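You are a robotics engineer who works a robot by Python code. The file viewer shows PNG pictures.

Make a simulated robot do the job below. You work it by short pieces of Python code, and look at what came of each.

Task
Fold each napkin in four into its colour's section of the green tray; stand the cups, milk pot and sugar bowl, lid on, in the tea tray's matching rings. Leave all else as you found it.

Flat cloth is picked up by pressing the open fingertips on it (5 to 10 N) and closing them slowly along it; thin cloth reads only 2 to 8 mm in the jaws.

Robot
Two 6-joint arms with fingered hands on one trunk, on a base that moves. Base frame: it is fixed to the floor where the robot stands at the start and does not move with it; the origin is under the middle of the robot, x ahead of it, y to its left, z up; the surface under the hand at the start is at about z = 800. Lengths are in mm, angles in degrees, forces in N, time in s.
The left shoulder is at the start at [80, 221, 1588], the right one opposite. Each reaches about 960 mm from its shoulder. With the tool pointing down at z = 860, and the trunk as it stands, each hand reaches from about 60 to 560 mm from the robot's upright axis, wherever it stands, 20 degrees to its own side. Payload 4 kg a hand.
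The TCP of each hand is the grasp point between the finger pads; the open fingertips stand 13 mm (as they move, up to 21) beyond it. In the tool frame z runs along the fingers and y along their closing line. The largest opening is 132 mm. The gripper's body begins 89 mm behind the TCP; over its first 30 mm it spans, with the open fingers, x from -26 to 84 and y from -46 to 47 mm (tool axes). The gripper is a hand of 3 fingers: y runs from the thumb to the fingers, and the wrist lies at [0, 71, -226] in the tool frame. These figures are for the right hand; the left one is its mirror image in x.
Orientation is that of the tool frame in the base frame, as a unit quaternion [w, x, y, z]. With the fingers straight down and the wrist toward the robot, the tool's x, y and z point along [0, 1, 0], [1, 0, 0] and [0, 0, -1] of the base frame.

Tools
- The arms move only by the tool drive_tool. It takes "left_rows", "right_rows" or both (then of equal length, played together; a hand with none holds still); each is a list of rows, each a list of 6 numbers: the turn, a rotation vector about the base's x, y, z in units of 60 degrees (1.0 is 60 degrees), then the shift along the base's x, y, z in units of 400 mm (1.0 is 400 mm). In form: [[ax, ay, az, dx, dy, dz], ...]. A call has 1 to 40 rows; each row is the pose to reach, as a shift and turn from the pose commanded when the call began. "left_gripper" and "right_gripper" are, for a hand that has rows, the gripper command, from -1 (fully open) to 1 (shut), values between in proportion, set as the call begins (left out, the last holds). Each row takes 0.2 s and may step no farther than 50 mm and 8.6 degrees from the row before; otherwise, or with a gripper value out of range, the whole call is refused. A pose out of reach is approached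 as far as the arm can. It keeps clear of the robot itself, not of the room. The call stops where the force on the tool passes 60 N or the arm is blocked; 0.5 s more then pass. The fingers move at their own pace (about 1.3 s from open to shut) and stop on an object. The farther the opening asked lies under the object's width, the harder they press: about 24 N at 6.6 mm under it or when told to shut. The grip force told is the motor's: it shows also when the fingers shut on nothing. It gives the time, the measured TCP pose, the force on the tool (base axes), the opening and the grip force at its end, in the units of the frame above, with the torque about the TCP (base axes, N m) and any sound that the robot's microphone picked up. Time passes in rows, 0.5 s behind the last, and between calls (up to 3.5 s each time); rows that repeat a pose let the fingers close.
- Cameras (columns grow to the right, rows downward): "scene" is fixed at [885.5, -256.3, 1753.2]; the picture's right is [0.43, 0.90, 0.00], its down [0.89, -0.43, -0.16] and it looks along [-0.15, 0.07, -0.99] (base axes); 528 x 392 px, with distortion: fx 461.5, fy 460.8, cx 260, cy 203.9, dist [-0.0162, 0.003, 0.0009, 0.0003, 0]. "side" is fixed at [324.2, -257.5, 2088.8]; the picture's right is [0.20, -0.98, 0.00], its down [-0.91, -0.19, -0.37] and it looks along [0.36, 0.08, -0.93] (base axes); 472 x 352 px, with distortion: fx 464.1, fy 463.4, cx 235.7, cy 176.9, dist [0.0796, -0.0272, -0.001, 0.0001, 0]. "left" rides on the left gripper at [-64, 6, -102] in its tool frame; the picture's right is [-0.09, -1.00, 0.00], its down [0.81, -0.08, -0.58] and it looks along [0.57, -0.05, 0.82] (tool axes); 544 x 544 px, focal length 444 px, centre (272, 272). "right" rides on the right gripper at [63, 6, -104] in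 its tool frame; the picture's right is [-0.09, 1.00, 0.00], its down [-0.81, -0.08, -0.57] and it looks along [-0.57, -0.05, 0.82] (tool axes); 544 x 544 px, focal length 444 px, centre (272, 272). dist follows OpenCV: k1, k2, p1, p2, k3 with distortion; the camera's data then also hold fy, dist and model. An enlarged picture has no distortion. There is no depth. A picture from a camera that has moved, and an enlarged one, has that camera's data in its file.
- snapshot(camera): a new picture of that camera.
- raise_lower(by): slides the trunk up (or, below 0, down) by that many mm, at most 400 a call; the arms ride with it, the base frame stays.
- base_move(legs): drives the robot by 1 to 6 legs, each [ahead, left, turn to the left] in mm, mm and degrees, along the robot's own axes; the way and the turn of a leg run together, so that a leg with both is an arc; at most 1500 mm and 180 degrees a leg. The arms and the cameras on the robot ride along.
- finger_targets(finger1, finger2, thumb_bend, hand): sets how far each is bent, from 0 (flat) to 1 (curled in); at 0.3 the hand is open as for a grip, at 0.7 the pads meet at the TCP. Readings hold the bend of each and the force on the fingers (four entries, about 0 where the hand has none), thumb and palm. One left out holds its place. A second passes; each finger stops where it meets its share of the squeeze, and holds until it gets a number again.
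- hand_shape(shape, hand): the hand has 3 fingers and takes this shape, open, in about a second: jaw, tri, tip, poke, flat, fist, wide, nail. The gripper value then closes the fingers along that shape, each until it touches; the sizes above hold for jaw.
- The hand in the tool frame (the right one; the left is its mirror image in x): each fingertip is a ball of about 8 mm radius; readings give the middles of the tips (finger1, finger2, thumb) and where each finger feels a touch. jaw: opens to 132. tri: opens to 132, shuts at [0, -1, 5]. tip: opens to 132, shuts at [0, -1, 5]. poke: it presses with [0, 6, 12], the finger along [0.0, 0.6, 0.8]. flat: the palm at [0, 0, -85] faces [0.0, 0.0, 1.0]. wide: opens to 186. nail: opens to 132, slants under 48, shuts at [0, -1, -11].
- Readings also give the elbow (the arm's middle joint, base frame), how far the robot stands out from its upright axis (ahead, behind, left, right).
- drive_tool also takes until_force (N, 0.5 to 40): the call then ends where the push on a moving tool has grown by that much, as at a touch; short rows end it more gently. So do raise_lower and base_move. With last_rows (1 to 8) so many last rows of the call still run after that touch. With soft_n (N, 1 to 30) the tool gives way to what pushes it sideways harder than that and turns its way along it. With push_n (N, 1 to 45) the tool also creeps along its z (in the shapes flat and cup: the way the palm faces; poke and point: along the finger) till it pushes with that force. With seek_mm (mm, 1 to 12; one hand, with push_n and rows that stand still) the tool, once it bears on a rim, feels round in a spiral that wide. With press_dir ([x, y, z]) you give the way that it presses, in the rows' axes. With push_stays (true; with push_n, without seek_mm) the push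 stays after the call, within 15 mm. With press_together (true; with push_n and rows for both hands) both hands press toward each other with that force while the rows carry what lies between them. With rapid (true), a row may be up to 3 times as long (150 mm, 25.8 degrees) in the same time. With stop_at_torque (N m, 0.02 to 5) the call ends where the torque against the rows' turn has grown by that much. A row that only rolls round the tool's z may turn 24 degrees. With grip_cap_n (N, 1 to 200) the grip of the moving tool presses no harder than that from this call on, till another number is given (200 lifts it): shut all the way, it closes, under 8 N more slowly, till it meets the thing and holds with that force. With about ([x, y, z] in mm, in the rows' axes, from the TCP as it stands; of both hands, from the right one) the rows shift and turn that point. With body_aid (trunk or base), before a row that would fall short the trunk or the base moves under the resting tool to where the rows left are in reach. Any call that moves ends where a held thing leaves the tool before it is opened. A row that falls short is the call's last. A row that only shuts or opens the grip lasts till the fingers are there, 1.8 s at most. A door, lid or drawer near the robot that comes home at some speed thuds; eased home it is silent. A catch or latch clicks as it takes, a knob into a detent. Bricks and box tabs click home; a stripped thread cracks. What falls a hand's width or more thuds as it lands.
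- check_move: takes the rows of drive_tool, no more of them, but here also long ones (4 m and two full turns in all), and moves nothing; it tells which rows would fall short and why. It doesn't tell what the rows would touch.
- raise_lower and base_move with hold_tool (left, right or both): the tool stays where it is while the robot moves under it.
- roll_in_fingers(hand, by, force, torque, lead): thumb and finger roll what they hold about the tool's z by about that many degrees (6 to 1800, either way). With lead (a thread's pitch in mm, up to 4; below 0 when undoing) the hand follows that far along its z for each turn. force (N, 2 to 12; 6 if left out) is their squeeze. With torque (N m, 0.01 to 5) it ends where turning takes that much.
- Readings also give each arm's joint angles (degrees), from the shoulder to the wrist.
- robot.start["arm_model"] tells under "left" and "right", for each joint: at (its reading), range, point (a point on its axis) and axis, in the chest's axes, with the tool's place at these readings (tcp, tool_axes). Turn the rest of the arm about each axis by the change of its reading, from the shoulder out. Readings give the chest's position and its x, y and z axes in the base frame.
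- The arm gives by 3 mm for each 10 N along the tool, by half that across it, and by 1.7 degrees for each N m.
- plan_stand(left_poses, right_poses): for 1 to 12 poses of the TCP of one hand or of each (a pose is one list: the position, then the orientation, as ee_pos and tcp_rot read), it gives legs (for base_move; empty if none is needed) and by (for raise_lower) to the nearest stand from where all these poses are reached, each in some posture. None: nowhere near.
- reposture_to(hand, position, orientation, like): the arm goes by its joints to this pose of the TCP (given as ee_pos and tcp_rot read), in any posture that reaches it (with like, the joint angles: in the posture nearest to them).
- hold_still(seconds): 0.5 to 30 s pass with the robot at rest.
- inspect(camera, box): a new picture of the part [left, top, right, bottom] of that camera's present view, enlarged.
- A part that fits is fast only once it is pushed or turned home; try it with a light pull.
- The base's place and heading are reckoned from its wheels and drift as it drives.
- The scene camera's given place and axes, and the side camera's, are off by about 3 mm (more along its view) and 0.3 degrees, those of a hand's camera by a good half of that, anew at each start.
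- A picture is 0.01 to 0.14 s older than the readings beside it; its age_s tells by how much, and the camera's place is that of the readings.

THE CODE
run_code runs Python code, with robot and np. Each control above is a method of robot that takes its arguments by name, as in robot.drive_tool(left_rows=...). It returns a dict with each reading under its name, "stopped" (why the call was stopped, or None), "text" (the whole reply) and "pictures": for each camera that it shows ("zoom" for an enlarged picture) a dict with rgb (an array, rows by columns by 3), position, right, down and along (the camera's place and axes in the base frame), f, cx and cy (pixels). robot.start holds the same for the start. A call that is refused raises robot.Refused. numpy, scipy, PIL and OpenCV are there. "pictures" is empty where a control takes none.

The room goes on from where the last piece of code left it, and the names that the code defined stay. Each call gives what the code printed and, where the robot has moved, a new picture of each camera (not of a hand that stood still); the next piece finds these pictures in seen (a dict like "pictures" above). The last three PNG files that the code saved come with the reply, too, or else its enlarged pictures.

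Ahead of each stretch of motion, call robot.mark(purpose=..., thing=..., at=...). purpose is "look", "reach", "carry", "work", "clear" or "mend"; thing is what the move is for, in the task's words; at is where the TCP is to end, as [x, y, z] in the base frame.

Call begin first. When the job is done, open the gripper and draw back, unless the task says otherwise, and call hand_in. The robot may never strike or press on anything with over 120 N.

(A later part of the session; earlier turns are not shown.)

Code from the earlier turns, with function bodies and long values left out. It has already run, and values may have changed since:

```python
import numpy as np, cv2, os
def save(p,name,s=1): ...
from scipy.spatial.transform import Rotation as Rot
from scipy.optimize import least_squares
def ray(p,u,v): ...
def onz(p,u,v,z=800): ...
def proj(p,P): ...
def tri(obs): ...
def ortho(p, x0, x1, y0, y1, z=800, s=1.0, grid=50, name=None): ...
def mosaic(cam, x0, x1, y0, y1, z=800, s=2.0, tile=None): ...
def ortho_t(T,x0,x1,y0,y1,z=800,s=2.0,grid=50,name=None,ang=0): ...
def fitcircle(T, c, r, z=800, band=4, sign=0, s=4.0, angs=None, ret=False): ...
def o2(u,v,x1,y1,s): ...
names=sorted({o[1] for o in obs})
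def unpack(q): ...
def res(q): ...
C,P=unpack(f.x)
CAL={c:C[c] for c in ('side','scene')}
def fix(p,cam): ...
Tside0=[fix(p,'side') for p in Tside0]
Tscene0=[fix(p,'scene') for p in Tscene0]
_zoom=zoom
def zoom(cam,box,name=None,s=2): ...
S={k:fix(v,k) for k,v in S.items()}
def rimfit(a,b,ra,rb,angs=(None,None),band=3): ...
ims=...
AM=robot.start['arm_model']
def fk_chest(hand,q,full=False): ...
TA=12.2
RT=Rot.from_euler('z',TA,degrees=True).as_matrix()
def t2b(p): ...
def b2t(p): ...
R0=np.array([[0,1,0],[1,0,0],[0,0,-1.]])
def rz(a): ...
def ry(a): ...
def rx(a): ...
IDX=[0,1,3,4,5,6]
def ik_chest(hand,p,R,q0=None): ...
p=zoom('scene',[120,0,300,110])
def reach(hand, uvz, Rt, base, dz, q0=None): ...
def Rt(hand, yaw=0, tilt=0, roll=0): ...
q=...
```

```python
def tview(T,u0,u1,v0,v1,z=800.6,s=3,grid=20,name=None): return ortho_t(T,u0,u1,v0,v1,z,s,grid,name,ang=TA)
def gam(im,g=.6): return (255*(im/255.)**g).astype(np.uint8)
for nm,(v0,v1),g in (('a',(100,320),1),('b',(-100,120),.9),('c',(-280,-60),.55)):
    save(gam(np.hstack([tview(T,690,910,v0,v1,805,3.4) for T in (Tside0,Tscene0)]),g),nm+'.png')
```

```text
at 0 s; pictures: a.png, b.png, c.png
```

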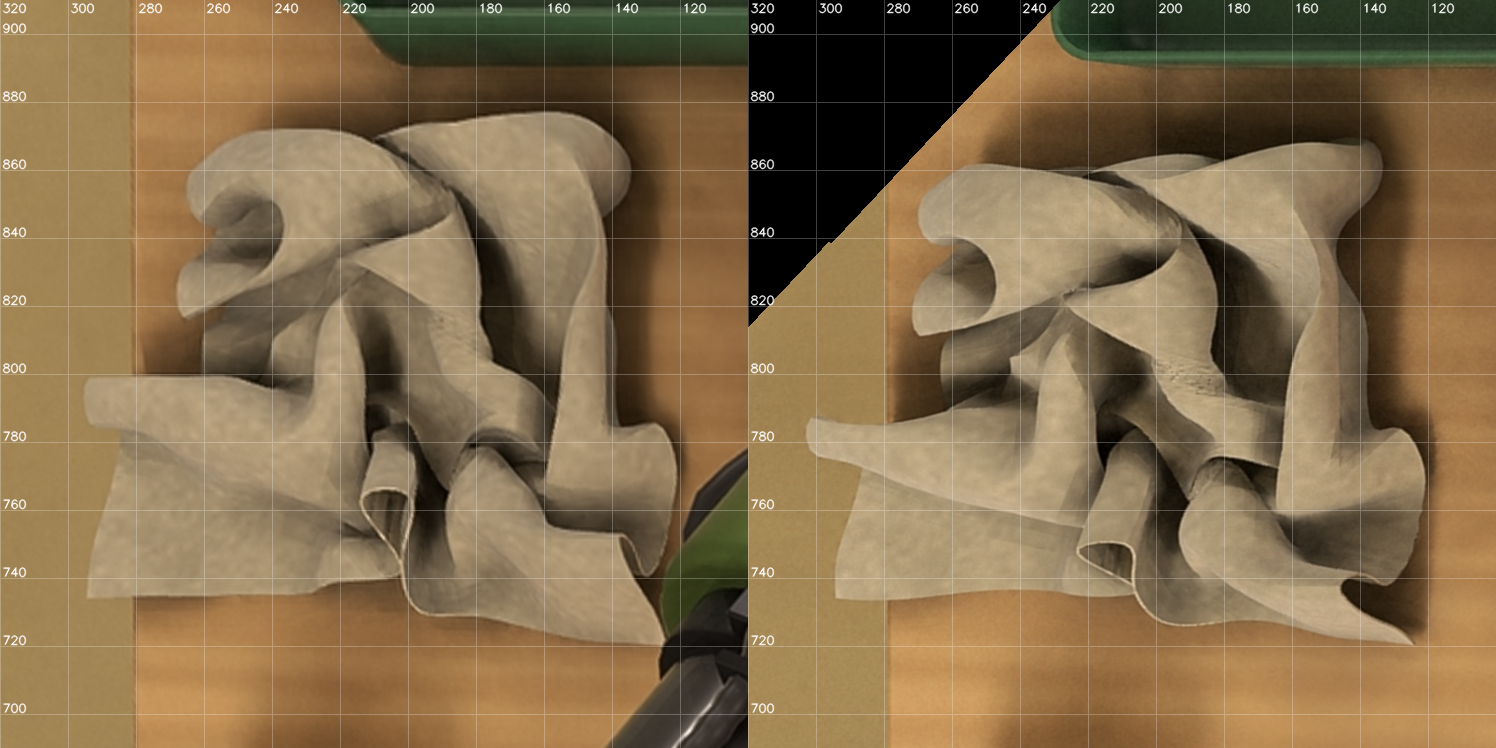

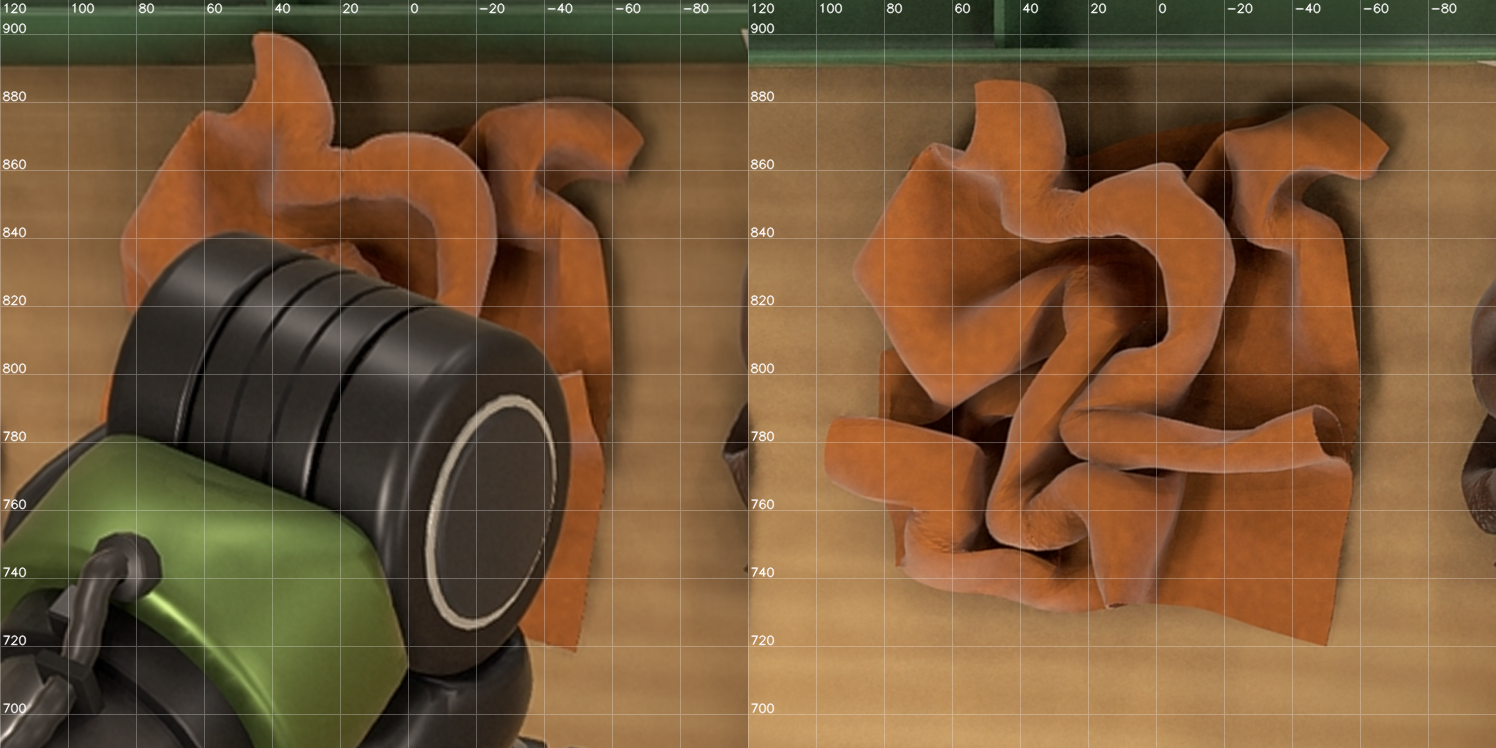

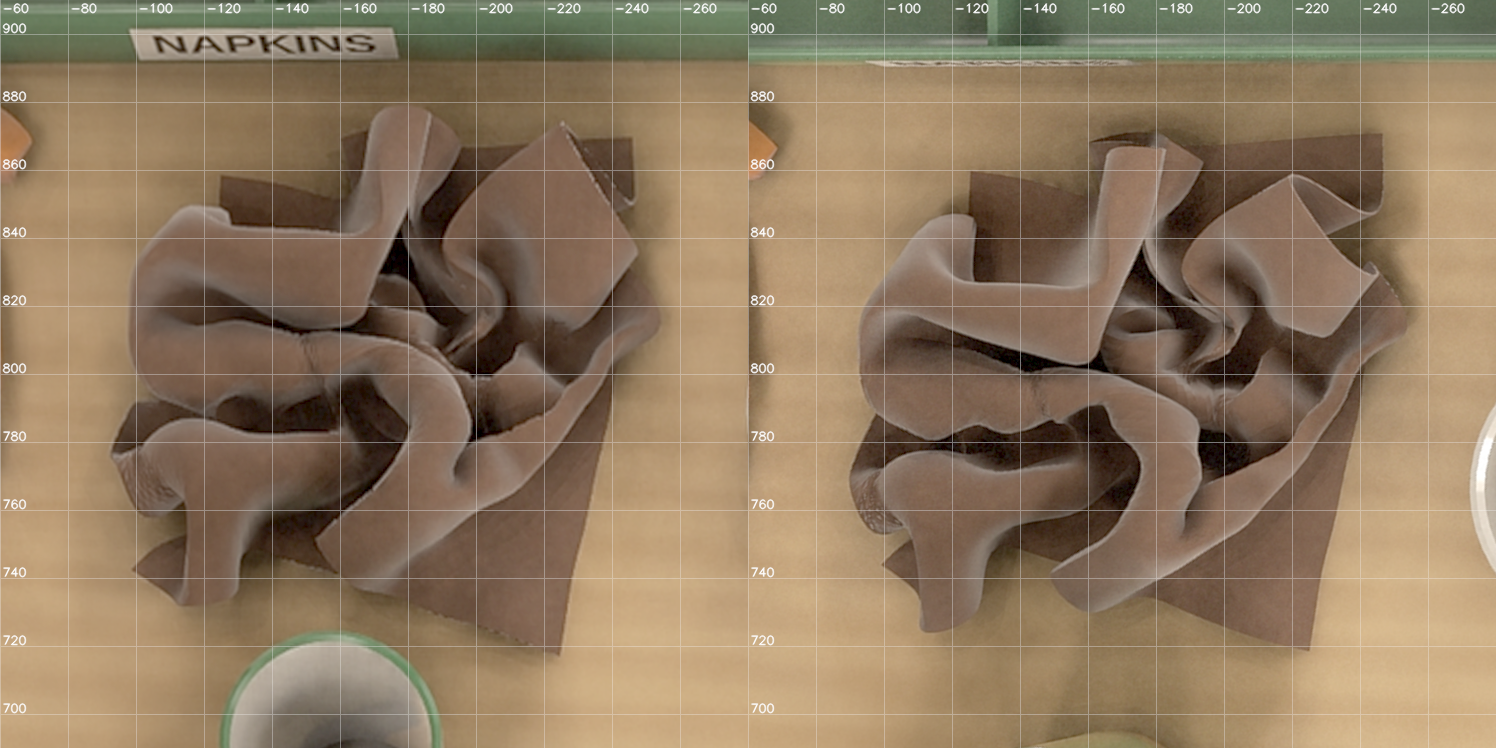

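```python
from scipy.spatial.transform import Slerp
from scipy.interpolate import PchipInterpolator
st=dict(robot.start)
def quat2R(q): return Rot.from_quat([q[1],q[2],q[3],q[0]]).as_matrix()
def R2quat(R): q=Rot.from_matrix(R).as_quat(); return [q[3],q[0],q[1],q[2]]
DR=dict(a=0.,t=np.zeros(3))   # true = rz(a)@told + t  (odometry drift)
def told2tab(p): return b2t(rz(DR['a'])@np.array(p,float)+DR['t'])
def tab2told(p): return rz(-DR['a'])@(t2b(p)-DR['t'])
def Rtold2tab(R): return RT.T@rz(DR['a'])@R
def Rtab2told(R): return rz(-DR['a'])@RT@R
CMD={}
def sync(r=None,hands=('left','right')):
    r=r or st
    for h in hands: CMD[h]=(np.array(r[h+'_ee_pos'],float),quat2R(r[h+'_tcp_rot']))
sync()
def pos(h): return told2tab(st[h+'_ee_pos'])
def cpos(h): return told2tab(CMD[h][0])
def crot(h): return Rtold2tab(CMD[h][1])
def hfix(p):
    q=dict(p);R=rz(DR['a'])
    for k in('right','down','along'): q[k]=R@np.array(p[k])
    q['position']=R@np.array(p['position'])+DR['t']; return q
def report(r,hands=('left','right')):
    print('t',r.get('time_s'),'stopped',r.get('stopped'))
    for h in hands:
        if h+'_ee_pos' in r: print(' ',h,told2tab(r[h+'_ee_pos']).round(1),'F',r[h+'_ft_force'],'open',r[h+'_opening'],'grip',r[h+'_grip_force'],'q',r[h+'_joint angles'])
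def path(paths,step=40,astep=7,n=None,ease=True):
    # paths: hand -> list of (table pos, table R or None); all lists of equal length; returns poses per row
    H=list(paths);K=len(paths[H[0]]);Pp={};Rr={}
    for h in H:
        ps=[cpos(h)];rs=[crot(h)]
        for w in paths[h]:
            p,R=w if isinstance(w,tuple) and len(w)==2 else (w,None)
            ps.append(np.array(p,float));rs.append(rs[-1] if R is None else R)
        Pp[h]=np.array(ps);Rr[h]=Rot.from_matrix(rs)
    d=np.zeros(K)
    for h in H:
        d=np.maximum(d,np.linalg.norm(np.diff(Pp[h],axis=0),axis=1)/step)
        d=np.maximum(d,np.degrees((Rr[h][1:]*Rr[h][:-1].inv()).magnitude())/astep)
    d=np.maximum(d,.05);T=np.r_[0,np.cumsum(d)]
    N=n or max(1,int(np.ceil(T[-1]*(1.15 if ease else 1)))+(1 if ease else 0))
    while True:
        w=np.ones(N)
        if ease and N>=4: w[0]=w[-1]=.45; 
        if ease and N>=8: w[0]=w[-1]=.35; w[1]=w[-2]=.75
        ts=np.clip(np.cumsum(w)/w.sum()*T[-1],0,T[-1]);out={};ok=True
        for h in H:
            P=PchipInterpolator(T,Pp[h])(ts) if K>1 else Pp[h][0]+np.outer(ts/T[-1],Pp[h][1]-Pp[h][0])
            R=Slerp(T,Rr[h])(ts);out[h]=(P,R)
            if np.linalg.norm(np.diff(np.vstack([Pp[h][0],P]),axis=0),axis=1).max()>49: ok=False
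            RR=Rot.concatenate([Rr[h][0],R])
            if np.degrees((RR[1:]*RR[:-1].inv()).magnitude()).max()>8.4: ok=False
        if ok: return out
        N+=1
def rows_of(h,P,R):
    p0,R0_=CMD[h];rows=[]
    for p,r in zip(P,R.as_matrix()):
        rv=Rot.from_matrix(Rtab2told(r)@R0_.T).as_rotvec()
        rows.append([float(x) for x in np.r_[np.degrees(rv)/60,(tab2told(p)-p0)/400]])
    return rows
def g_of(mm): return float(np.clip(1-2*mm/132.,-1,1))
last={}
def drive(out,lg=None,rg=None,quiet=False,**kw):
    a={h+'_rows':rows_of(h,*out[h]) for h in out}
    if lg is not None: a['left_gripper']=g_of(lg)
    if rg is not None: a['right_gripper']=g_of(rg)
    r=robot.drive_tool(**a,**kw); st.update({k:v for k,v in r.items() if k!='pictures'}); last.clear(); last.update(r)
    for h in out:
        P,R=out[h]; tgt=tab2told(P[-1])
        if r['stopped'] or 'push_n' in kw or 'soft_n' in kw or np.linalg.norm(tgt-np.array(r[h+'_ee_pos']))>6: sync(r,[h])
        else: CMD[h]=(tgt,Rtab2told(R[-1].as_matrix()))
    if not quiet: report(r,list(out))
    return r
def move(left=None,right=None,step=40,astep=7,n=None,ease=True,**kw):
    paths={h:p for h,p in(('left',left),('right',right)) if p is not None}
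    return drive(path(paths,step,astep,n,ease),**kw)
def check(left=None,right=None,**kw):
    paths={h:p for h,p in(('left',left),('right',right)) if p is not None}
    out=path(paths,**kw); r=robot.check_move(**{h+'_rows':rows_of(h,*out[h]) for h in out}); print(len(list(out.values())[0][0]),'rows:',r['text']); return r
def mark(purpose,thing,at): robot.mark(purpose=purpose,thing=thing,at=[round(float(x),1) for x in tab2told(at)])
# dry check, poses taken relative to the robot as it stands (trunk 110 lower emulated)
def rel(x,y,z,R): return (b2t([x+2,y,z+110]),RT.T@R)
r=check(left=[rel(90,222,830,R0)],right=[rel(90,-5,830,R0)])
r=check(left=[rel(90,222,813,R0),rel(200,222,900,R0),rel(330,222,815,R0)],right=[rel(90,-5,813,R0),rel(200,-5,900,R0),rel(330,-5,815,R0)])
```

```text
18 rows: left hand would fall short: row 3, 4, 5, 6, 7, 8, 9, 10, 11, 12, 13, 14, 15, 16, 17, 18 (row 3: joint 5 at its end (1 is at the shoulder); short by 24.0 mm and 0.0 degrees; another posture of the arm reaches the last pose; with body_aid the robot looks for a place from which the rows are in reach)
right hand would fall short: row 1, 2, 3, 4, 5, 6, 7, 8, 9, 10, 11, 12, 13, 14, 15, 16, 17, 18 (row 1: joint 5 at its end (1 is at the shoulder); short by 10.0 mm and 0.0 degrees; another posture of the arm reaches the last pose; with body_aid the robot looks for a place from which the rows are in reach)
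left fingertips at the last pose, as now bent (base frame): [[164.0, 211.0, 937.0], [164.0, 235.0, 937.0], [15.0, 223.0, 937.0]]
right fingertips at the last pose, as now bent (base frame): [[165.0, 8.0, 936.0], [165.0, -16.0, 936.0], [16.0, -4.0, 937.0]]
38 rows: left hand would fall short: row 2, 3, 4, 5, 6, 7, 8, 9, 10, 11, 12, 13, 14, 15, 16, 17, 18, 19, 20, 21, 22, 23, 24, 25, 26, 27, 28, 29, 30, 31, 32, 33, 34, 35, 36, 37, 38 (row 2: joint 5 at its end (1 is at the shoulder); short by 12.0 mm and 0.0 degrees; no clear posture reaches the last pose from here; it does with the base 141.0 mm ahead and 141.0 to the left; it does with the tool turned by [0.0, -15.0, 0.0] degrees about the base axes; with body_aid the robot looks for a place from which the rows are in reach)
right hand would fall short: row 1, 2, 3, 4, 5, 6, 7, 8, 9, 10, 11, 12, 13, 14, 15, 16, 17, 18, 19, 20, 21, 22, 23, 24, 25, 26, 27, 28, 29, 30, 31, 32, 33, 34, 35, 36, 37, 38 (row 1: joint 5 at its end (1 is at the shoulder); short by 16.0 mm and 0.0 degrees; no clear posture reaches the last pose from here; it does with the base 100.0 mm ahead and 0.0 to the left; it does with the tool turned by [15.0, 0.0, 0.0] degrees about the base axes; with body_aid the robot looks for a place from which the rows are in reach)
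left fingertips at the last pose, as now bent (base frame): [[404.0, 211.0, 922.0], [404.0, 235.0, 922.0], [255.0, 223.0, 922.0]]
right fingertips at the last pose, as now bent (base frame): [[405.0, 8.0, 921.0], [405.0, -16.0, 921.0], [256.0, -4.0, 922.0]]
at 0 s; pictures: scene, side
```

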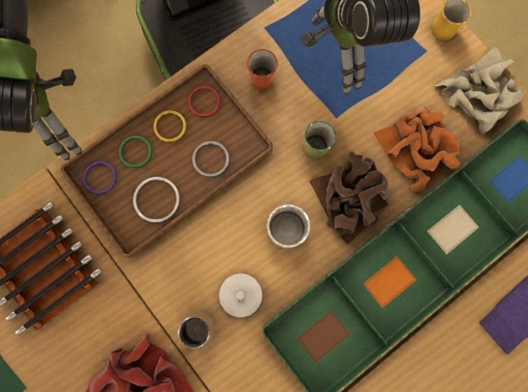

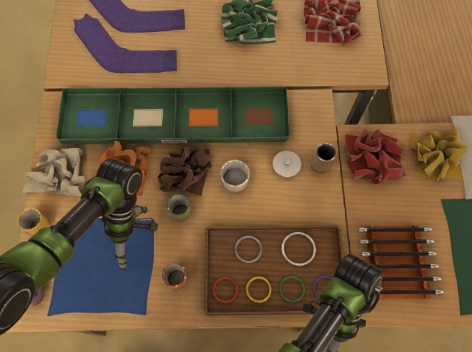

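```python
def ik_all(hand,pc,R):
    # analytic-ish: multi-start, elbow-below postures only
    sols=[]
    for j5,j6,j7 in ((0,-90,0),(30,-60,120),(-30,-60,-120),(0,-30,160),(0,-30,-160),(90,-40,60),(-90,-40,-60)):
        q,e=ik_chest(hand,pc,R,[0,10,0,70,j5,j6,j7])
        if e<1 and not any(np.abs(q-s).max()<3 for s in sols): sols.append(q)
    return sols
def wrist_q(hand,pc,R):
    # closed form for this arm (chest frame), returns joints of the branch with wrist pitch < 0
    s=1 if hand=='left' else -1
    w=pc+R@np.array([0,70.5,-226.]); sh=np.array([75.2,222.5 if s>0 else -219.1,0.3]); d=w-sh
    az=np.arctan2(d[1],d[0]); r=np.hypot(d[0],d[1]); D=np.hypot(r,d[2]); L1,L2=376.9,344.1
    if D>L1+L2-1: return None,D
    a=np.arctan2(r,-d[2]); q2=a-np.arccos((L1*L1+D*D-L2*L2)/(2*L1*D)); el=np.pi-np.arccos((L1*L1+L2*L2-D*D)/(2*L1*L2))
    q,e=ik_chest(hand,pc,R,[s*np.degrees(az),np.degrees(q2)-6,0,np.degrees(el)-6,0,-80,0])
    return q,e
for dz in (0,50,80,110):
    row=[]
    for x in (80,150,250,350,450,500,550,600):
        q,e=wrist_q('left',np.array([x,222,813-1584.4+dz]),R0); row.append(int(q[5]) if q is not None and e<1 else None)
    print('yaw0 dz',dz,row)
for yaw in (90,150,-150,180):
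  for dz in (50,150,250):
    row=[]
    for x in (100,200,350,500,650,750):
        s=ik_all('left',np.array([x,120,813-1584.4+dz]),Rt('left',yaw))
        row.append([tuple(int(a) for a in q[[1,4,5,6]]) for q in s if q[5]<0][:1])
    print(yaw,dz,row)
```

```text
yaw0 dz 0 [-96, -101, -106, -106, -98, None, None, None]
yaw0 dz 50 [-103, -109, -114, None, -111, -105, None, None]
yaw0 dz 80 [-107, -113, None, None, None, -113, -101, None]
yaw0 dz 110 [-111, None, None, None, None, None, -112, None]
90 50 [[(-44, 43, -34, 112)], [(-33, 43, -64, 85)], [(-12, 41, -74, 85)], [(10, 41, -74, 82)], [], []]
90 150 [[(-52, 33, -44, 124)], [(-39, 40, -75, 96)], [(-16, 39, -87, 96)], [(6, 39, -88, 94)], [(35, 40, -77, 83)], []]
90 250 [[(-58, 28, -55, 132)], [(-40, 38, -87, 106)], [(-14, 40, -100, 107)], [(7, 40, -101, 104)], [(31, 39, -93, 96)], []]
150 50 [[(-57, 48, -58, 58)], [(-38, -23, -28, -146)], [(-20, 13, -35, 158)], [(1, 19, -38, 148)], [(34, 35, -25, 129)], []]
150 150 [[], [(-44, -16, -41, -154)], [(-24, 10, -51, 163)], [(-1, 15, -55, 156)], [(22, 18, -49, 149)], []]
150 250 [[], [(-47, -12, -55, -159)], [(-23, 8, -67, 167)], [(0, 13, -71, 160)], [(21, 15, -65, 155)], [(40, 18, -53, 150)]]
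-150 50 [[(-31, -27, -99, -41)], [(-30, -40, -78, -72)], [(-16, -40, -61, -101)], [(4, -38, -53, -111)], [], []]
-150 150 [[(-36, -29, -112, -49)], [(-35, -39, -89, -82)], [(-19, -36, -74, -112)], [(0, -32, -68, -123)], [(25, -32, -57, -123)], []]
-150 250 [[], [(-36, -40, -102, -93)], [(-18, -34, -87, -122)], [(2, -30, -82, -132)], [(24, -28, -72, -133)], [(44, -30, -59, -128)]]
180 50 [[(-61, 62, -40, 66)], [(-35, -43, -55, -95)], [(-19, -26, -40, -138)], [(1, -16, -37, -154)], [(32, -19, -22, -152)], []]
180 150 [[], [(-41, -38, -66, -106)], [(-23, -20, -55, -146)], [(-2, -12, -54, -160)], [(21, -10, -46, -164)], []]
180 250 [[], [(-43, -35, -78, -116)], [(-22, -17, -71, -153)], [(0, -10, -71, -163)], [(21, -8, -63, -167)], [(39, -7, -51, -167)]]
at 0 s; pictures: none, as the robot has not moved
```

```python
L=lambda yaw=-170,tilt=0,roll=0:Rt('left',yaw,tilt,roll)
Rr_=lambda yaw=-180,tilt=0,roll=0:Rt('right',yaw,tilt,roll)
print(cpos('left'),cpos('right'))
pl=[((510,40,935),L(-65)),((455,115,930),L(-118)),((420,156,905),L(-170))]
pr=[((380,-380,940),Rr_(-52)),((400,-200,935),Rr_(-116)),((416,-66,905),Rr_(-180))]
r=check(left=pl,right=pr,astep=8)
for h,pp in (('left',[(420,156,820),(520,156,930),(640,156,830)]),('right',[(416,-66,820),(520,-66,930),(640,-66,830)])):
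    for p in pp:
        for tilt in (0,-25):
            R=Rtab2told(L(-170,tilt) if h=='left' else Rr_(-180,tilt))
            q,e=ik_chest(h,t2b(p)-np.array([4.8,-1.7,1584.4-230]),R,[0,0,0,100,-20 if h=='left' else -20,-70,-150 if h=='left' else -150])
            q2,e2=ik_chest(h,t2b(p)-np.array([4.8,-1.7,1584.4-230]),R,[0,0,0,100,20,-70,150])
            print(h,p,tilt,q.round(0),round(e,1),q2.round(0),round(e2,1))
tview(Tside0,340,440,-120,260,801.5,3,20,'a.png')
```

```text
[565.06 -57.72 932.  ] [ 348.96 -547.61  931.4 ]
29 rows: left hand would fall short: row 5, 6, 7, 8, 9, 10, 11, 12, 13, 14 (row 5: joint 5 at its end (1 is at the shoulder); short by 13.0 mm and 5.0 degrees; another posture of the arm reaches the last pose; with body_aid the robot looks for a place from which the rows are in reach)
right hand would fall short: row 27, 28, 29 (row 27: joint 5 at its end (1 is at the shoulder); short by 9.0 mm and 239.0 degrees; another posture of the arm reaches the last pose; with body_aid the robot looks for a place from which the rows are in reach)
left fingertips at the last pose, as now bent (base frame): [[302.0, 226.0, 902.0], [311.0, 203.0, 902.0], [445.0, 271.0, 902.0]]
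right fingertips at the last pose, as now bent (base frame): [[350.0, -3.0, 901.0], [345.0, 20.0, 901.0], [493.0, 40.0, 902.0]]
left (420, 156, 820) 0 [  -1.  -23.    0.  127.  -16.  -68. -155.] 0.0 [ 18. -27.   0. 128.  13. -59. 172.] 61.1
left (420, 156, 820) -25 [   3.   -6.    0.  115.   -9.  -96. -164.] 0.0 [ 14.  -9.   0. 117.   6. -92. 172.] 77.1
left (520, 156, 930) 0 [   3.   -1.    0.  128.  -12.  -89. -165.] 0.0 [ 13.  -4.   0. 129.   6. -84. 172.] 75.2
left (520, 156, 930) -25 [   5.   14.    0.  111.   -9. -111. -168.] 0.0 [   6.   14.    0.  111.   -7. -111.  172.] 75.0
left (640, 156, 830) 0 [   5.   11.    0.   95.  -12.  -68. -162.] 0.0 [ 13.   9.   0.  96.   9. -64. 172.] 67.9
left (640, 156, 830) -25 [   6.   27.    0.   73.   -8.  -87. -166.] 0.0 [ 10.  27.   0.  74.   3. -85. 172.] 74.2
right (416, -66, 820) 0 [ -40.   -3.    0.  111.  -18.  -72. -152.] 0.0 [-25.  -8.   0. 113.  14. -61. 172.] 89.9
right (416, -66, 820) -25 [ -34.   11.    0.   95.   -5.  -92. -159.] 0.0 [-27.   9.   0.  96.  10. -88. 172.] 99.3
right (520, -66, 930) 0 [ -34.   16.    0.  106.  -14.  -85. -162.] 0.0 [-27.  14.   0. 108.   4. -81. 172.] 87.5
right (520, -66, 930) -25 [ -30.   30.    0.   86.   -4. -101. -164.] 0.0 [ -28.   30.    0.   86.    1. -100.  172.] 91.7
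right (640, -66, 830) 0 [ -29.   30.    0.   68.  -13.  -60. -160.] 0.0 [-23.  29.   0.  68.  10. -56. 172.] 69.2
right (640, -66, 830) -25 [ -27.   60.    0.   12.   -4.  -58. -163.] 0.8 [-23.  64.   0.   2.  14. -50. 172.] 58.6
at 0 s; pictures: scene, side, a.png
```

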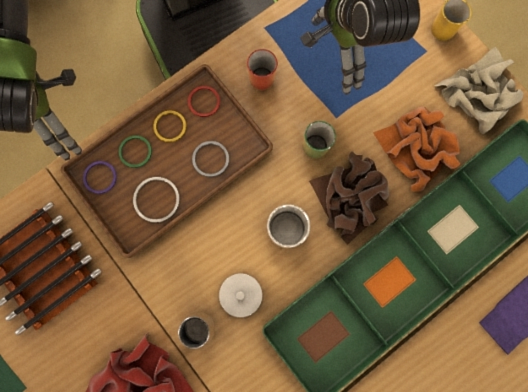

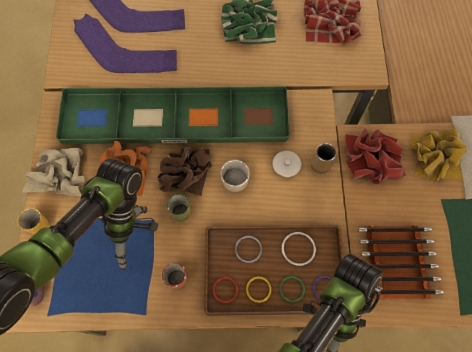

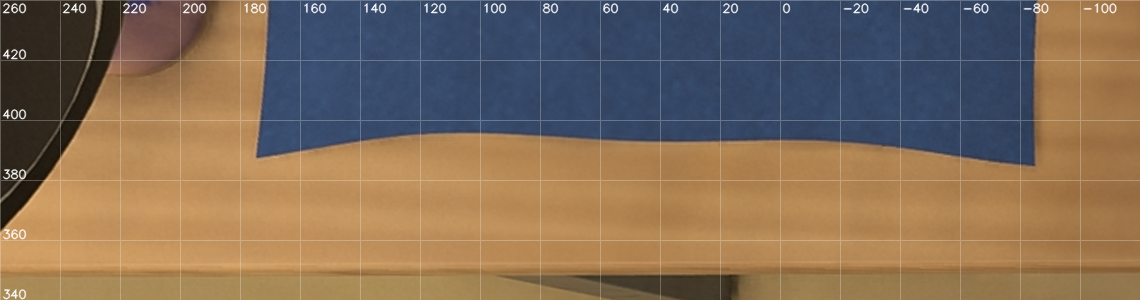

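```python
def rows_of(h,P,R):
    p0,R0_=CMD[h];rows=[];prev=np.zeros(3)
    for p,r in zip(P,R.as_matrix()):
        rv=Rot.from_matrix(Rtab2told(r)@R0_.T).as_rotvec();n=np.linalg.norm(rv)
        if n>1e-6:
            alt=rv/n*(n-2*np.pi)
            if np.linalg.norm(alt-prev)<np.linalg.norm(rv-prev): rv=alt
        prev=rv
        rows.append([float(x) for x in np.r_[np.degrees(rv)/60,(tab2told(p)-p0)/400]])
    return rows
pl=[((535,0,895),L(-60)),((470,90,890),L(-115)),((420,156,895),L(-170))]
pr=[((380,-380,925),Rr_(-52)),((400,-200,915),Rr_(-116)),((416,-66,895),Rr_(-180))]
r=check(left=pl,right=pr,astep=8)
```

```text
29 rows: every row is in reach
left fingertips at the last pose, as now bent (base frame): [[302.0, 226.0, 892.0], [311.0, 203.0, 892.0], [445.0, 271.0, 892.0]]
right fingertips at the last pose, as now bent (base frame): [[350.0, -3.0, 891.0], [345.0, 20.0, 891.0], [493.0, 40.0, 892.0]]
at 0 s; pictures: scene, side
```

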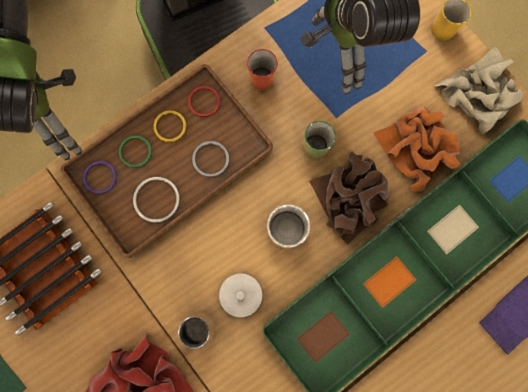

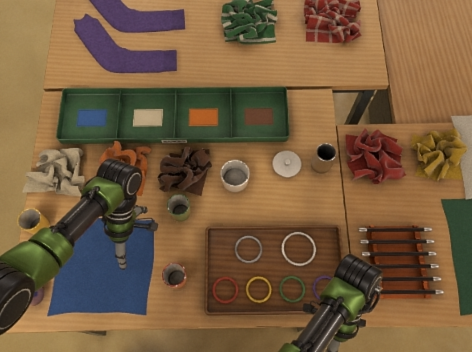

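```python
mark('reach','blue napkin',(420,156,895))
r=move(left=pl,right=pr,astep=8,lg=36,rg=36)
print(r['text'])
def upd(r): st.update({k:v for k,v in r.items() if k!='pictures'})
r=robot.raise_lower(by=-220,hold_tool='both');upd(r);print(r['text']);sync()
```

```text
t 7.2 stopped None
  left [418.3 157.4 896.4] F [-0.1, 2.9, -3.3] open 35.3 grip 0.1 q [-1.6, -21.0, 0.0, 100.3, -22.1, -44.0, -145.1]
  right [414.9 -64.8 896.2] F [4.5, -0.5, 4.1] open 34.7 grip 0.0 q [-40.5, -2.6, 0.0, 83.9, -24.6, -47.5, -140.3]
time_s: 7.2
left_ee_pos: [375.6, 242.2, 896.4]
left_tcp_rot: [0.0, 0.83, -0.558, -0.002]
left_ft_force: [-0.1, 2.9, -3.3]
left_ft_torque: [-0.35, 0.01, 0.05]
left_opening: 35.3
left_grip_force: 0.1
left_shape: jaw
left_bend: [0.59, 0.59, 0.59]
left_finger forces: [0.1, 0.1, 0.0, 0.0, 0.0, 0.1]
left_fingertips: [[-11.6, 26.4, 5.3], [12.3, 25.4, 4.7], [-0.1, -27.2, 4.4]]
left_joint angles: [-1.6, -21.0, 0.0, 100.3, -22.1, -44.0, -145.1]
left_elbow: [-19.0, 224.0, 1224.0]
right_ee_pos: [419.2, 24.3, 896.2]
right_tcp_rot: [-0.001, 0.777, -0.629, 0.0]
right_ft_force: [4.5, -0.5, 4.1]
right_ft_torque: [0.22, 0.4, -0.01]
right_opening: 34.7
right_grip_force: 0.0
right_shape: jaw
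right_bend: [0.59, 0.59, 0.59]
right_finger forces: [0.0, 0.1, 0.0, 0.1, 0.0, 0.0]
right_fingertips: [[12.1, 26.3, 5.3], [-11.5, 26.5, 4.3], [0.5, -26.7, 3.8]]
right_joint angles: [-40.5, -2.6, 0.0, 83.9, -24.6, -47.5, -140.3]
right_elbow: [96.0, -207.0, 1211.0]
left joints allow a turn about the tool's z of: [10.0, -120.0]
right joints allow a turn about the tool's z of: [330.0, -20.0]
trunk travel left (down, up): [-840.0, 0.0]
robot x, y, heading: [2.3, -1.5, -0.0]
stands out: [490.0, 290.0, 330.0, 320.0]
chest position: [1.7, 0.6, 1587.4]
chest axes: [[1.0, 0.0, -0.001], [0.0, 1.0, -0.0004], [0.001, 0.0004, 1.0]]
time_s: 10.9
left_ee_pos: [374.8, 242.5, 897.1]
left_tcp_rot: [0.0, 0.83, -0.558, -0.002]
left_ft_force: [0.4, 3.1, -3.3]
left_ft_torque: [-0.39, 0.09, 0.06]
left_opening: 35.3
left_grip_force: 0.0
left_shape: jaw
left_bend: [0.59, 0.59, 0.59]
left_finger forces: [0.1, 0.0, 0.0, 0.0, 0.0, 0.0]
left_fingertips: [[-11.6, 26.4, 5.3], [12.3, 25.4, 4.7], [-0.1, -27.2, 4.4]]
left_joint angles: [-1.5, -20.2, 0.0, 136.9, -15.4, -79.6, -158.7]
left_elbow: [-14.0, 223.0, 1004.0]
right_ee_pos: [419.3, 24.0, 897.2]
right_tcp_rot: [0.0, 0.777, -0.629, 0.0]
right_ft_force: [5.3, -0.4, 4.1]
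right_ft_torque: [0.22, 0.53, 0.01]
right_opening: 34.7
right_grip_force: 0.2
right_shape: jaw
right_bend: [0.59, 0.59, 0.59]
right_finger forces: [0.1, 0.0, 0.0, 0.0, 0.0, 0.1]
right_fingertips: [[12.1, 26.3, 5.3], [-11.5, 26.5, 4.3], [0.5, -26.7, 3.8]]
right_joint angles: [-40.5, -0.5, 0.0, 119.0, -18.0, -82.4, -155.0]
right_elbow: [106.0, -198.0, 993.0]
trunk travel left (down, up): [-620.0, 220.0]
robot x, y, heading: [2.3, -1.5, -0.0]
stands out: [490.0, 290.0, 330.0, 320.0]
chest position: [1.6, 0.6, 1368.5]
chest axes: [[1.0, 0.0, -0.0012], [0.0, 1.0, -0.0005], [0.0012, 0.0005, 1.0]]
at 11 s; pictures: scene, right, left, side
```

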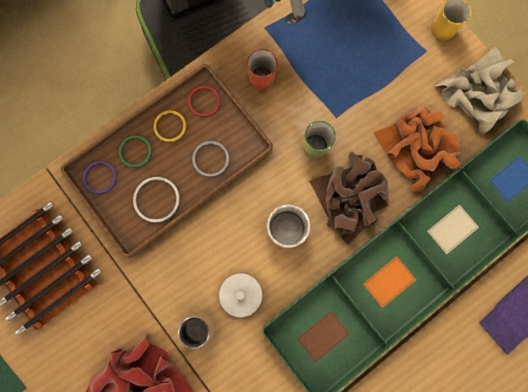

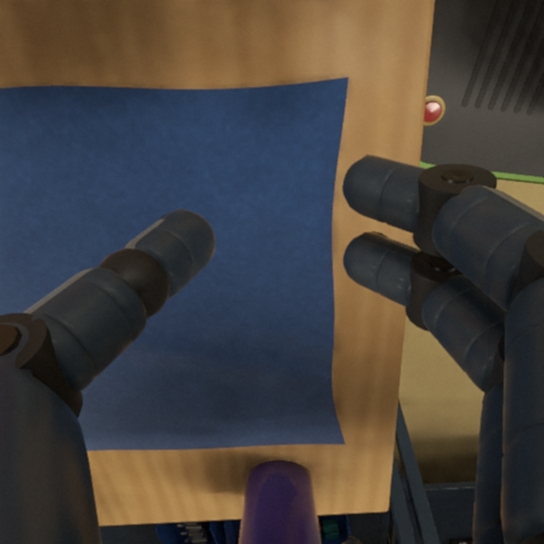

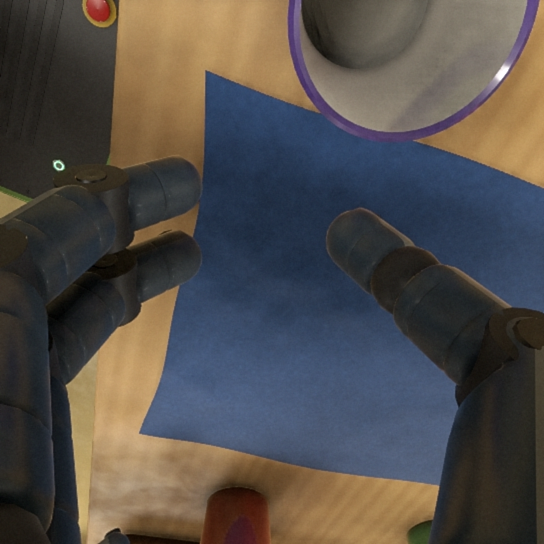

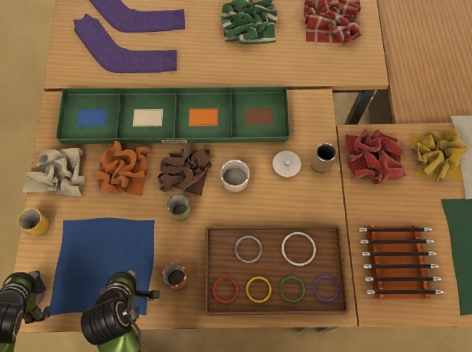

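```python
def snap(cam):
    p=robot.snapshot(camera=cam)['pictures'][cam]
    return fix(p,cam) if cam in CAL else hfix(p)
def hzoom(cam,box,name=None,s=1):
    p=hfix(_zoom(cam,box,name,s)); return p
def tiles(cam,u0,u1,v0,v1,z=800,tile=None):
    c=np.array([t2b([a,b,z]) for a in(u0,u1) for b in(v0,v1)])
    base=S[cam]; Hh,Ww=base['rgb'].shape[:2]
    tw=tile or Ww/5.; th=tw*Hh/Ww
    c=proj(base,c);u0,v0=np.clip(c.min(0),0,[Ww,Hh]);u1,v1=np.clip(c.max(0),0,[Ww,Hh])
    nu=max(1,int(np.ceil((u1-u0-tw)/(tw*.85)))+1); nv=max(1,int(np.ceil((v1-v0-th)/(th*.85)))+1)
    return [zoom(cam,[min(a,Ww-tw),min(b,Hh-th),min(a,Ww-tw)+tw,min(b,Hh-th)+th]) for a in np.linspace(u0,max(u0,u1-tw),nu) for b in np.linspace(v0,max(v0,v1-th),nv)]
pl_=snap('left');pr_=snap('right')
for n,p,uv in (('L: NL',pl_,(205.5,70)),('L: NR',pl_,(140,434)),('R: NR',pr_,(348.5,77)),('R: NL',pr_,(344.5,444))): print(n,b2t(onz(p,*uv,801.5)))
c=fitcircle([pl_],t2b([441,217,0]),30.7,z=873.5,band=4,angs=np.arange(180,380,4));print('purple rim',c,b2t([c[0],c[1],0]))
Tside1=tiles('side',690,1110,-520,320)
save(np.hstack([tview(T,690,910,-100,120,805,3.4) for T in (Tside1,Tscene0)]),'a.png')
save(np.vstack([tview(T,870,1100,-520,260,836,1.9) for T in (Tside1,Tscene0)]),'b.png')
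save(np.hstack([tview([p],340,560,-130,270,801.5,1.8) for p in (pl_,pr_)]),'c.png')
```

```text
L: NL [383.52 175.61 801.5 ]
L: NR [382.24 -83.88 801.5 ]
R: NR [381.31 -83.4  801.5 ]
R: NL [383.39 174.45 801.5 ]
purple rim [383.19 304.99  29.27   0.46] [438.99 217.12   0.  ]
at 11 s; pictures: a.png, b.png, c.png
```

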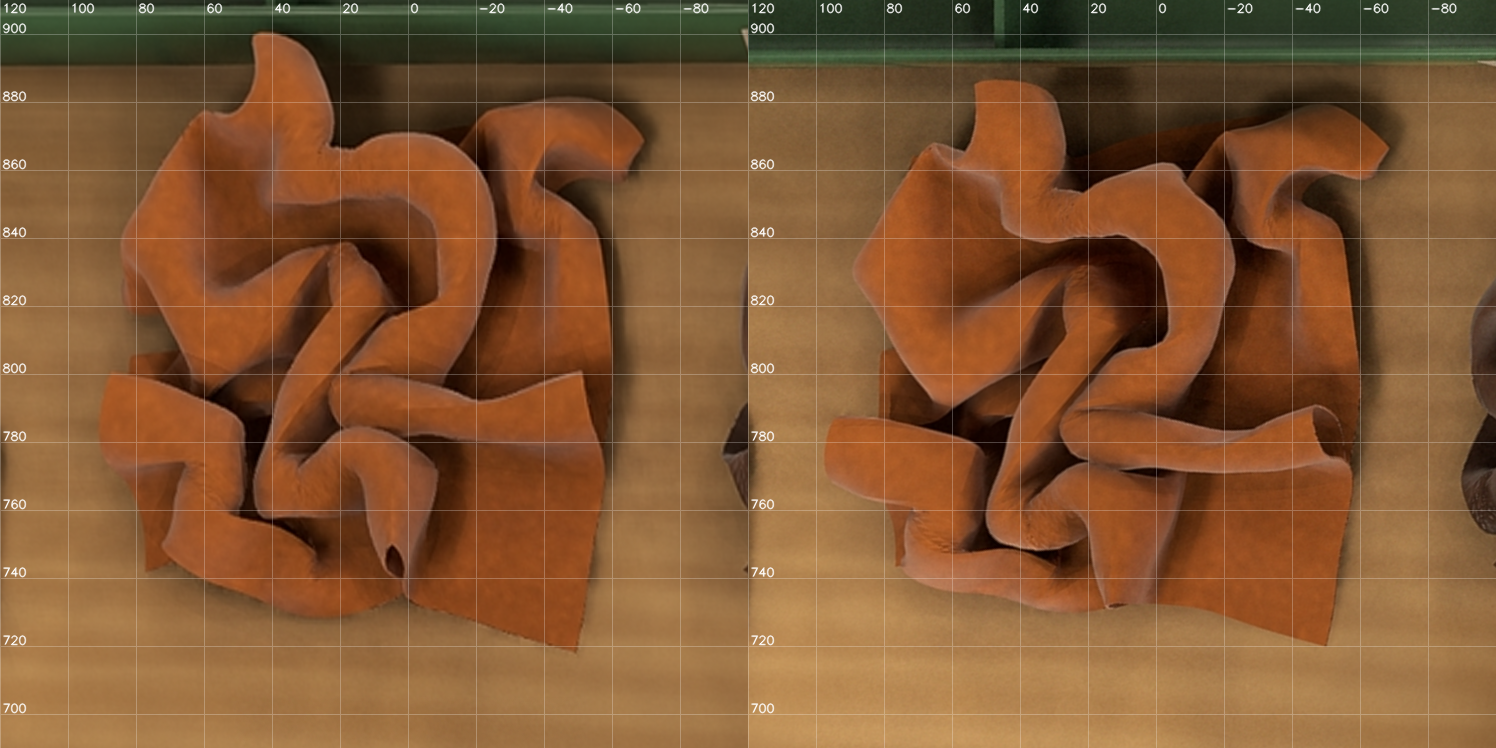

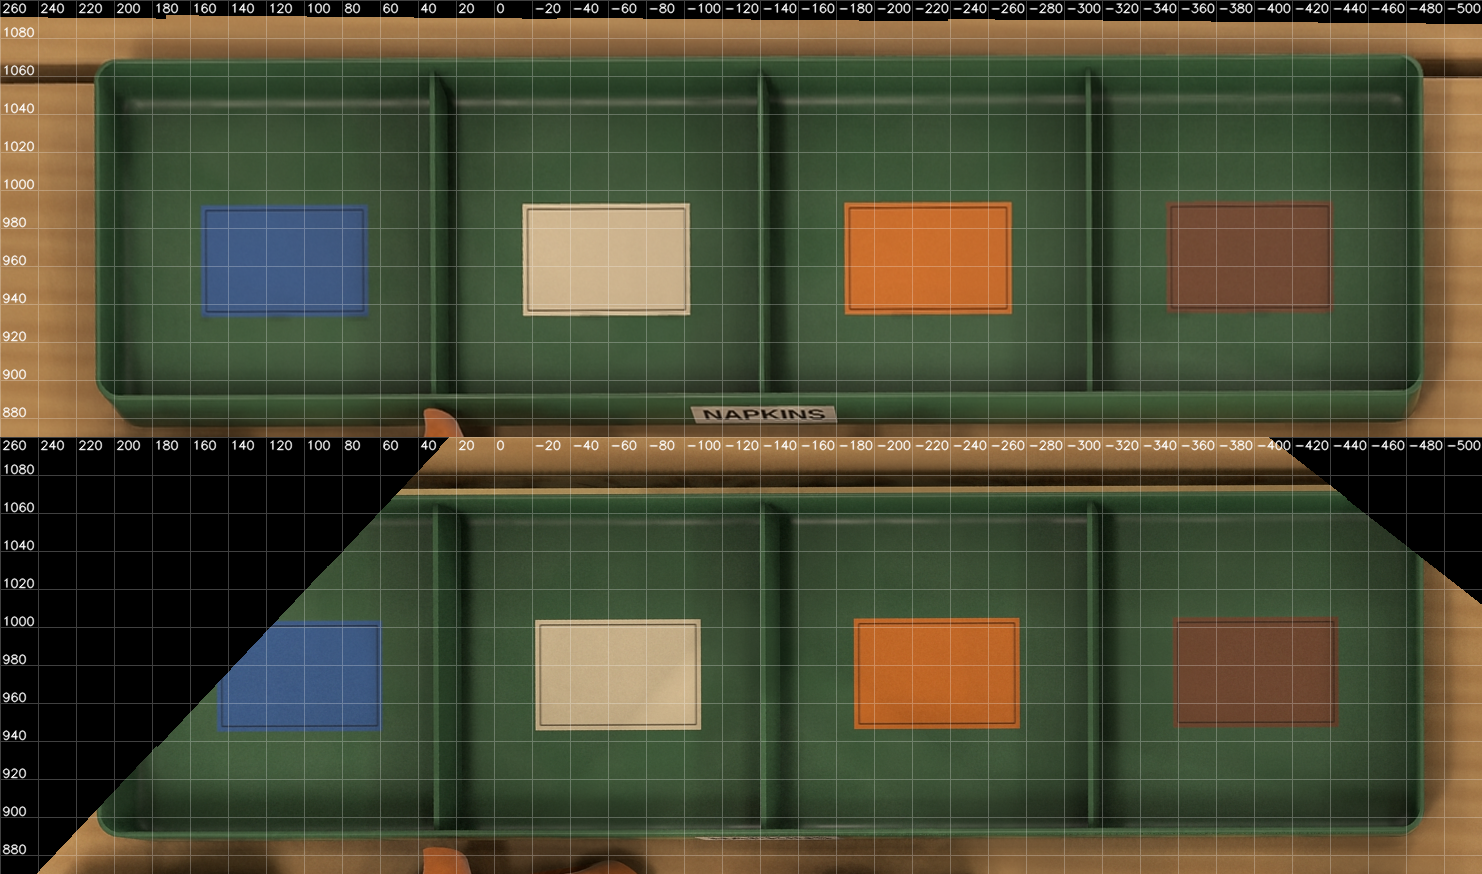

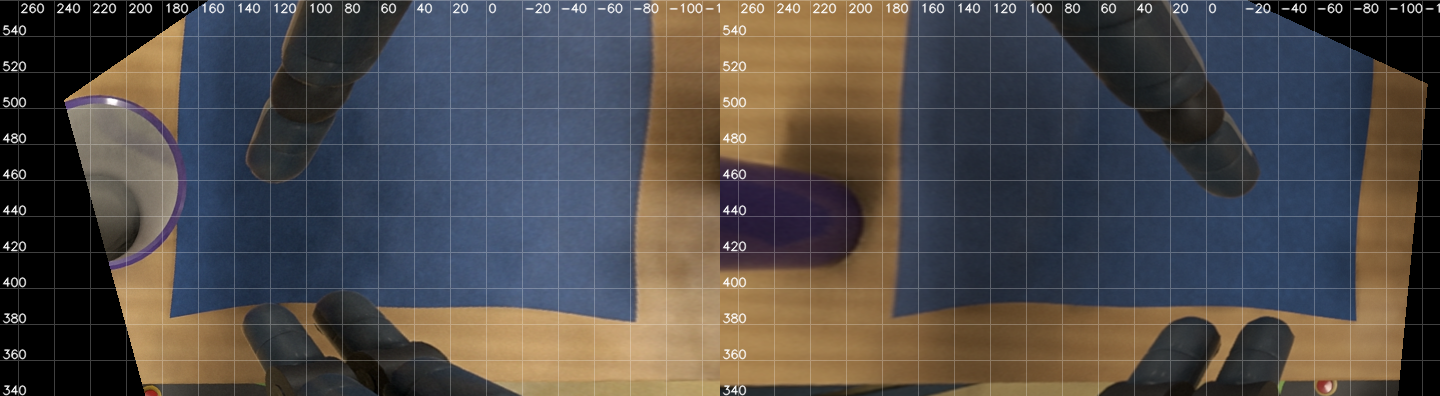

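```python
def ff(r,hands=('left','right')):
    for h in hands: print('  ',h,'fingers',r[h+'_finger forces'],'tips',r[h+'_fingertips'],'tq',r[h+'_ft_torque'])
mark('reach','blue napkin',(419.5,158,814))
r=move(left=[((419.5,158,821),L(-170))],right=[((415.5,-65,821),Rr_(-180))],step=30)
r=move(left=[(419.5,158,809)],right=[(415.5,-65,809)],n=4,ease=False,until_force=4);ff(r)
print(r['text'][:300])
```

```text
t 12.3 stopped None
  left [419.6 157.7 820.5] F [-0.5, 3.2, -1.5] open 35.3 grip 0.1 q [-1.2, -23.1, 0.0, 125.7, -16.3, -65.8, -154.8]
  right [415.3 -64.8 820.1] F [4.8, -0.7, 5.0] open 34.7 grip 0.0 q [-40.4, -3.6, 0.0, 109.0, -18.6, -69.9, -151.3]
t 13.7 stopped stopped in row 4 (left hand): the force on the tool changed by as much as was asked; the commanded pose now lies on the row's line, as far along as the tool got
  left [420.  157.8 815.4] F [-0.5, -0.7, -0.4] open 36.0 grip 0.1 q [-1.2, -23.0, 0.0, 124.9, -16.3, -65.2, -154.7]
  right [416.2 -64.5 815. ] F [0.1, -0.2, 0.4] open 35.3 grip 0.0 q [-40.3, -3.5, 0.0, 108.2, -18.6, -69.2, -151.1]
   left fingers [0.0, 0.1, 0.0, 0.1, 0.1, 0.0] tips [[-11.6, 26.4, 5.3], [12.3, 25.4, 4.7], [-0.1, -27.2, 4.4]] tq [0.1, -0.06, 0.01]
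   right fingers [0.1, 0.0, 0.1, 0.0, 0.0, 0.0] tips [[12.1, 26.3, 5.3], [-11.5, 26.5, 4.3], [0.5, -26.7, 3.8]] tq [-0.02, 0.04, 0.0]
time_s: 13.7
left_ee_pos: [377.2, 243.0, 815.4]
left_tcp_rot: [0.001, 0.83, -0.558, 0.0]
left_ft_force: [-0.5, -0.7, -0.4]
left_ft_torque: [0.1, -0.06, 0.01]
left_opening: 36.0
left_grip_force: 0.1
left_shape: jaw
left_bend: [0.59, 0.59, 0.59]
left_finger forces: [0.0, 0.1, 0.0, 0.1, 0.1, 0.0]
left_
at 14 s; pictures: scene, right, left, side
```

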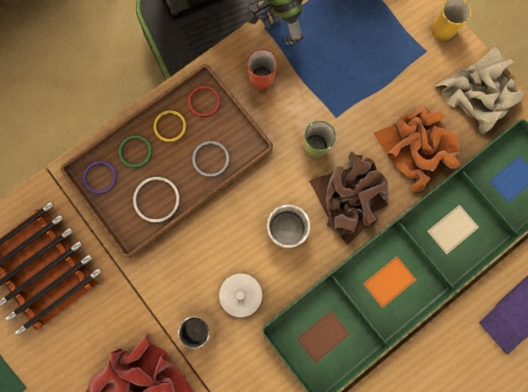

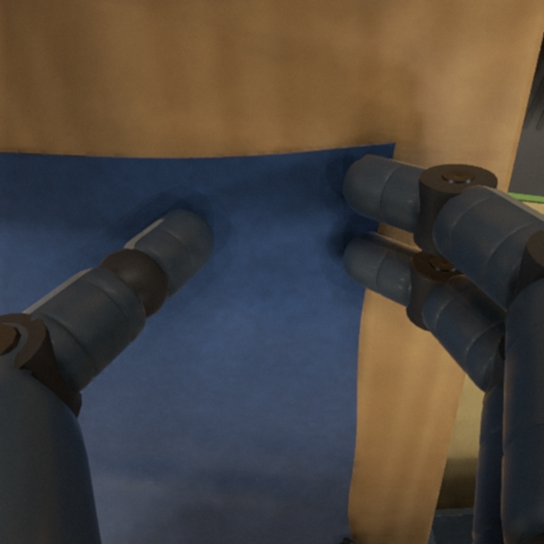

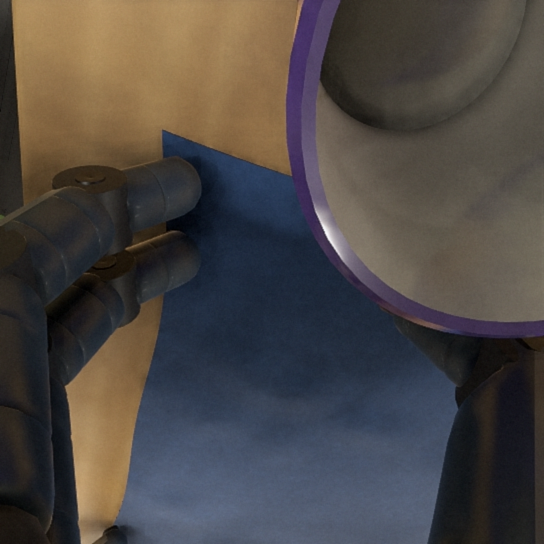

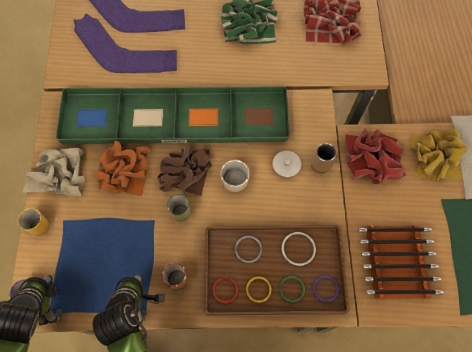

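```python
def still(hands,n=2,**kw):
    return drive({h:(np.array([cpos(h)]*n),Rot.from_matrix([crot(h)]*n)) for h in hands},**kw)
BOTH=('left','right')
r=still(BOTH,4,push_n=7);ff(r)
r=still(BOTH,6,push_n=7,lg=0,rg=0,grip_cap_n=7);ff(r)
print(r['text'][:200])
```

```text
t 15.2 stopped None
  left [419.6 157.7 815. ] F [-0.7, 0.3, 7.6] open 36.3 grip 0.0 q [-1.2, -23.0, 0.0, 124.7, -16.4, -64.9, -154.5]
  right [415.4 -64.6 814.5] F [0.4, 0.5, 6.7] open 35.6 grip 0.0 q [-40.3, -3.6, 0.0, 108.0, -18.6, -68.8, -151.1]
   left fingers [0.0, 0.0, 0.0, 0.0, 0.1, 0.0] tips [[-11.6, 26.4, 5.3], [12.3, 25.4, 4.7], [-0.1, -27.2, 4.4]] tq [0.06, -0.08, -0.02]
   right fingers [0.0, 0.0, 0.1, 0.0, 0.2, 0.0] tips [[12.1, 26.3, 5.3], [-11.5, 26.5, 4.3], [0.5, -26.7, 3.8]] tq [-0.03, 0.17, -0.02]
t 17.1 stopped None
  left [419.1 157.3 815.5] F [-2.0, -2.6, 11.2] open 3.1 grip 4.8 q [-1.2, -23.1, 0.0, 124.8, -16.3, -64.7, -154.5]
  right [416.6 -64.1 815.9] F [1.3, 1.9, 7.7] open 0.0 grip 0.0 q [-40.4, -3.6, 0.0, 108.1, -18.8, -68.5, -150.8]
   left fingers [0.1, 0.0, 0.0, 0.0, 0.1, 0.0] tips [[-12.4, 12.5, 5.4], [11.9, 7.3, 5.9], [0.2, -12.0, 4.1]] tq [0.02, -0.02, -0.01]
   right fingers [0.0, 0.0, 0.0, 0.0, 5.3, 0.0] tips [[12.3, 6.1, 4.8], [-12.9, 11.8, 6.2], [-0.3, -10.0, 6.0]] tq [0.0, -0.19, -0.03]
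time_s: 17.1
left_ee_pos: [376.4, 242.3, 815.5]
left_tcp_rot: [0.0, 0.83, -0.558, 0.002]
left_ft_force: [-2.0, -2.6, 11.2]
left_mean force: [-0.07, -0.93, 7.74]
left_ft_torque: [0.02, -0.02, -0.01]
le
at 17 s; pictures: scene, right, left, side
```

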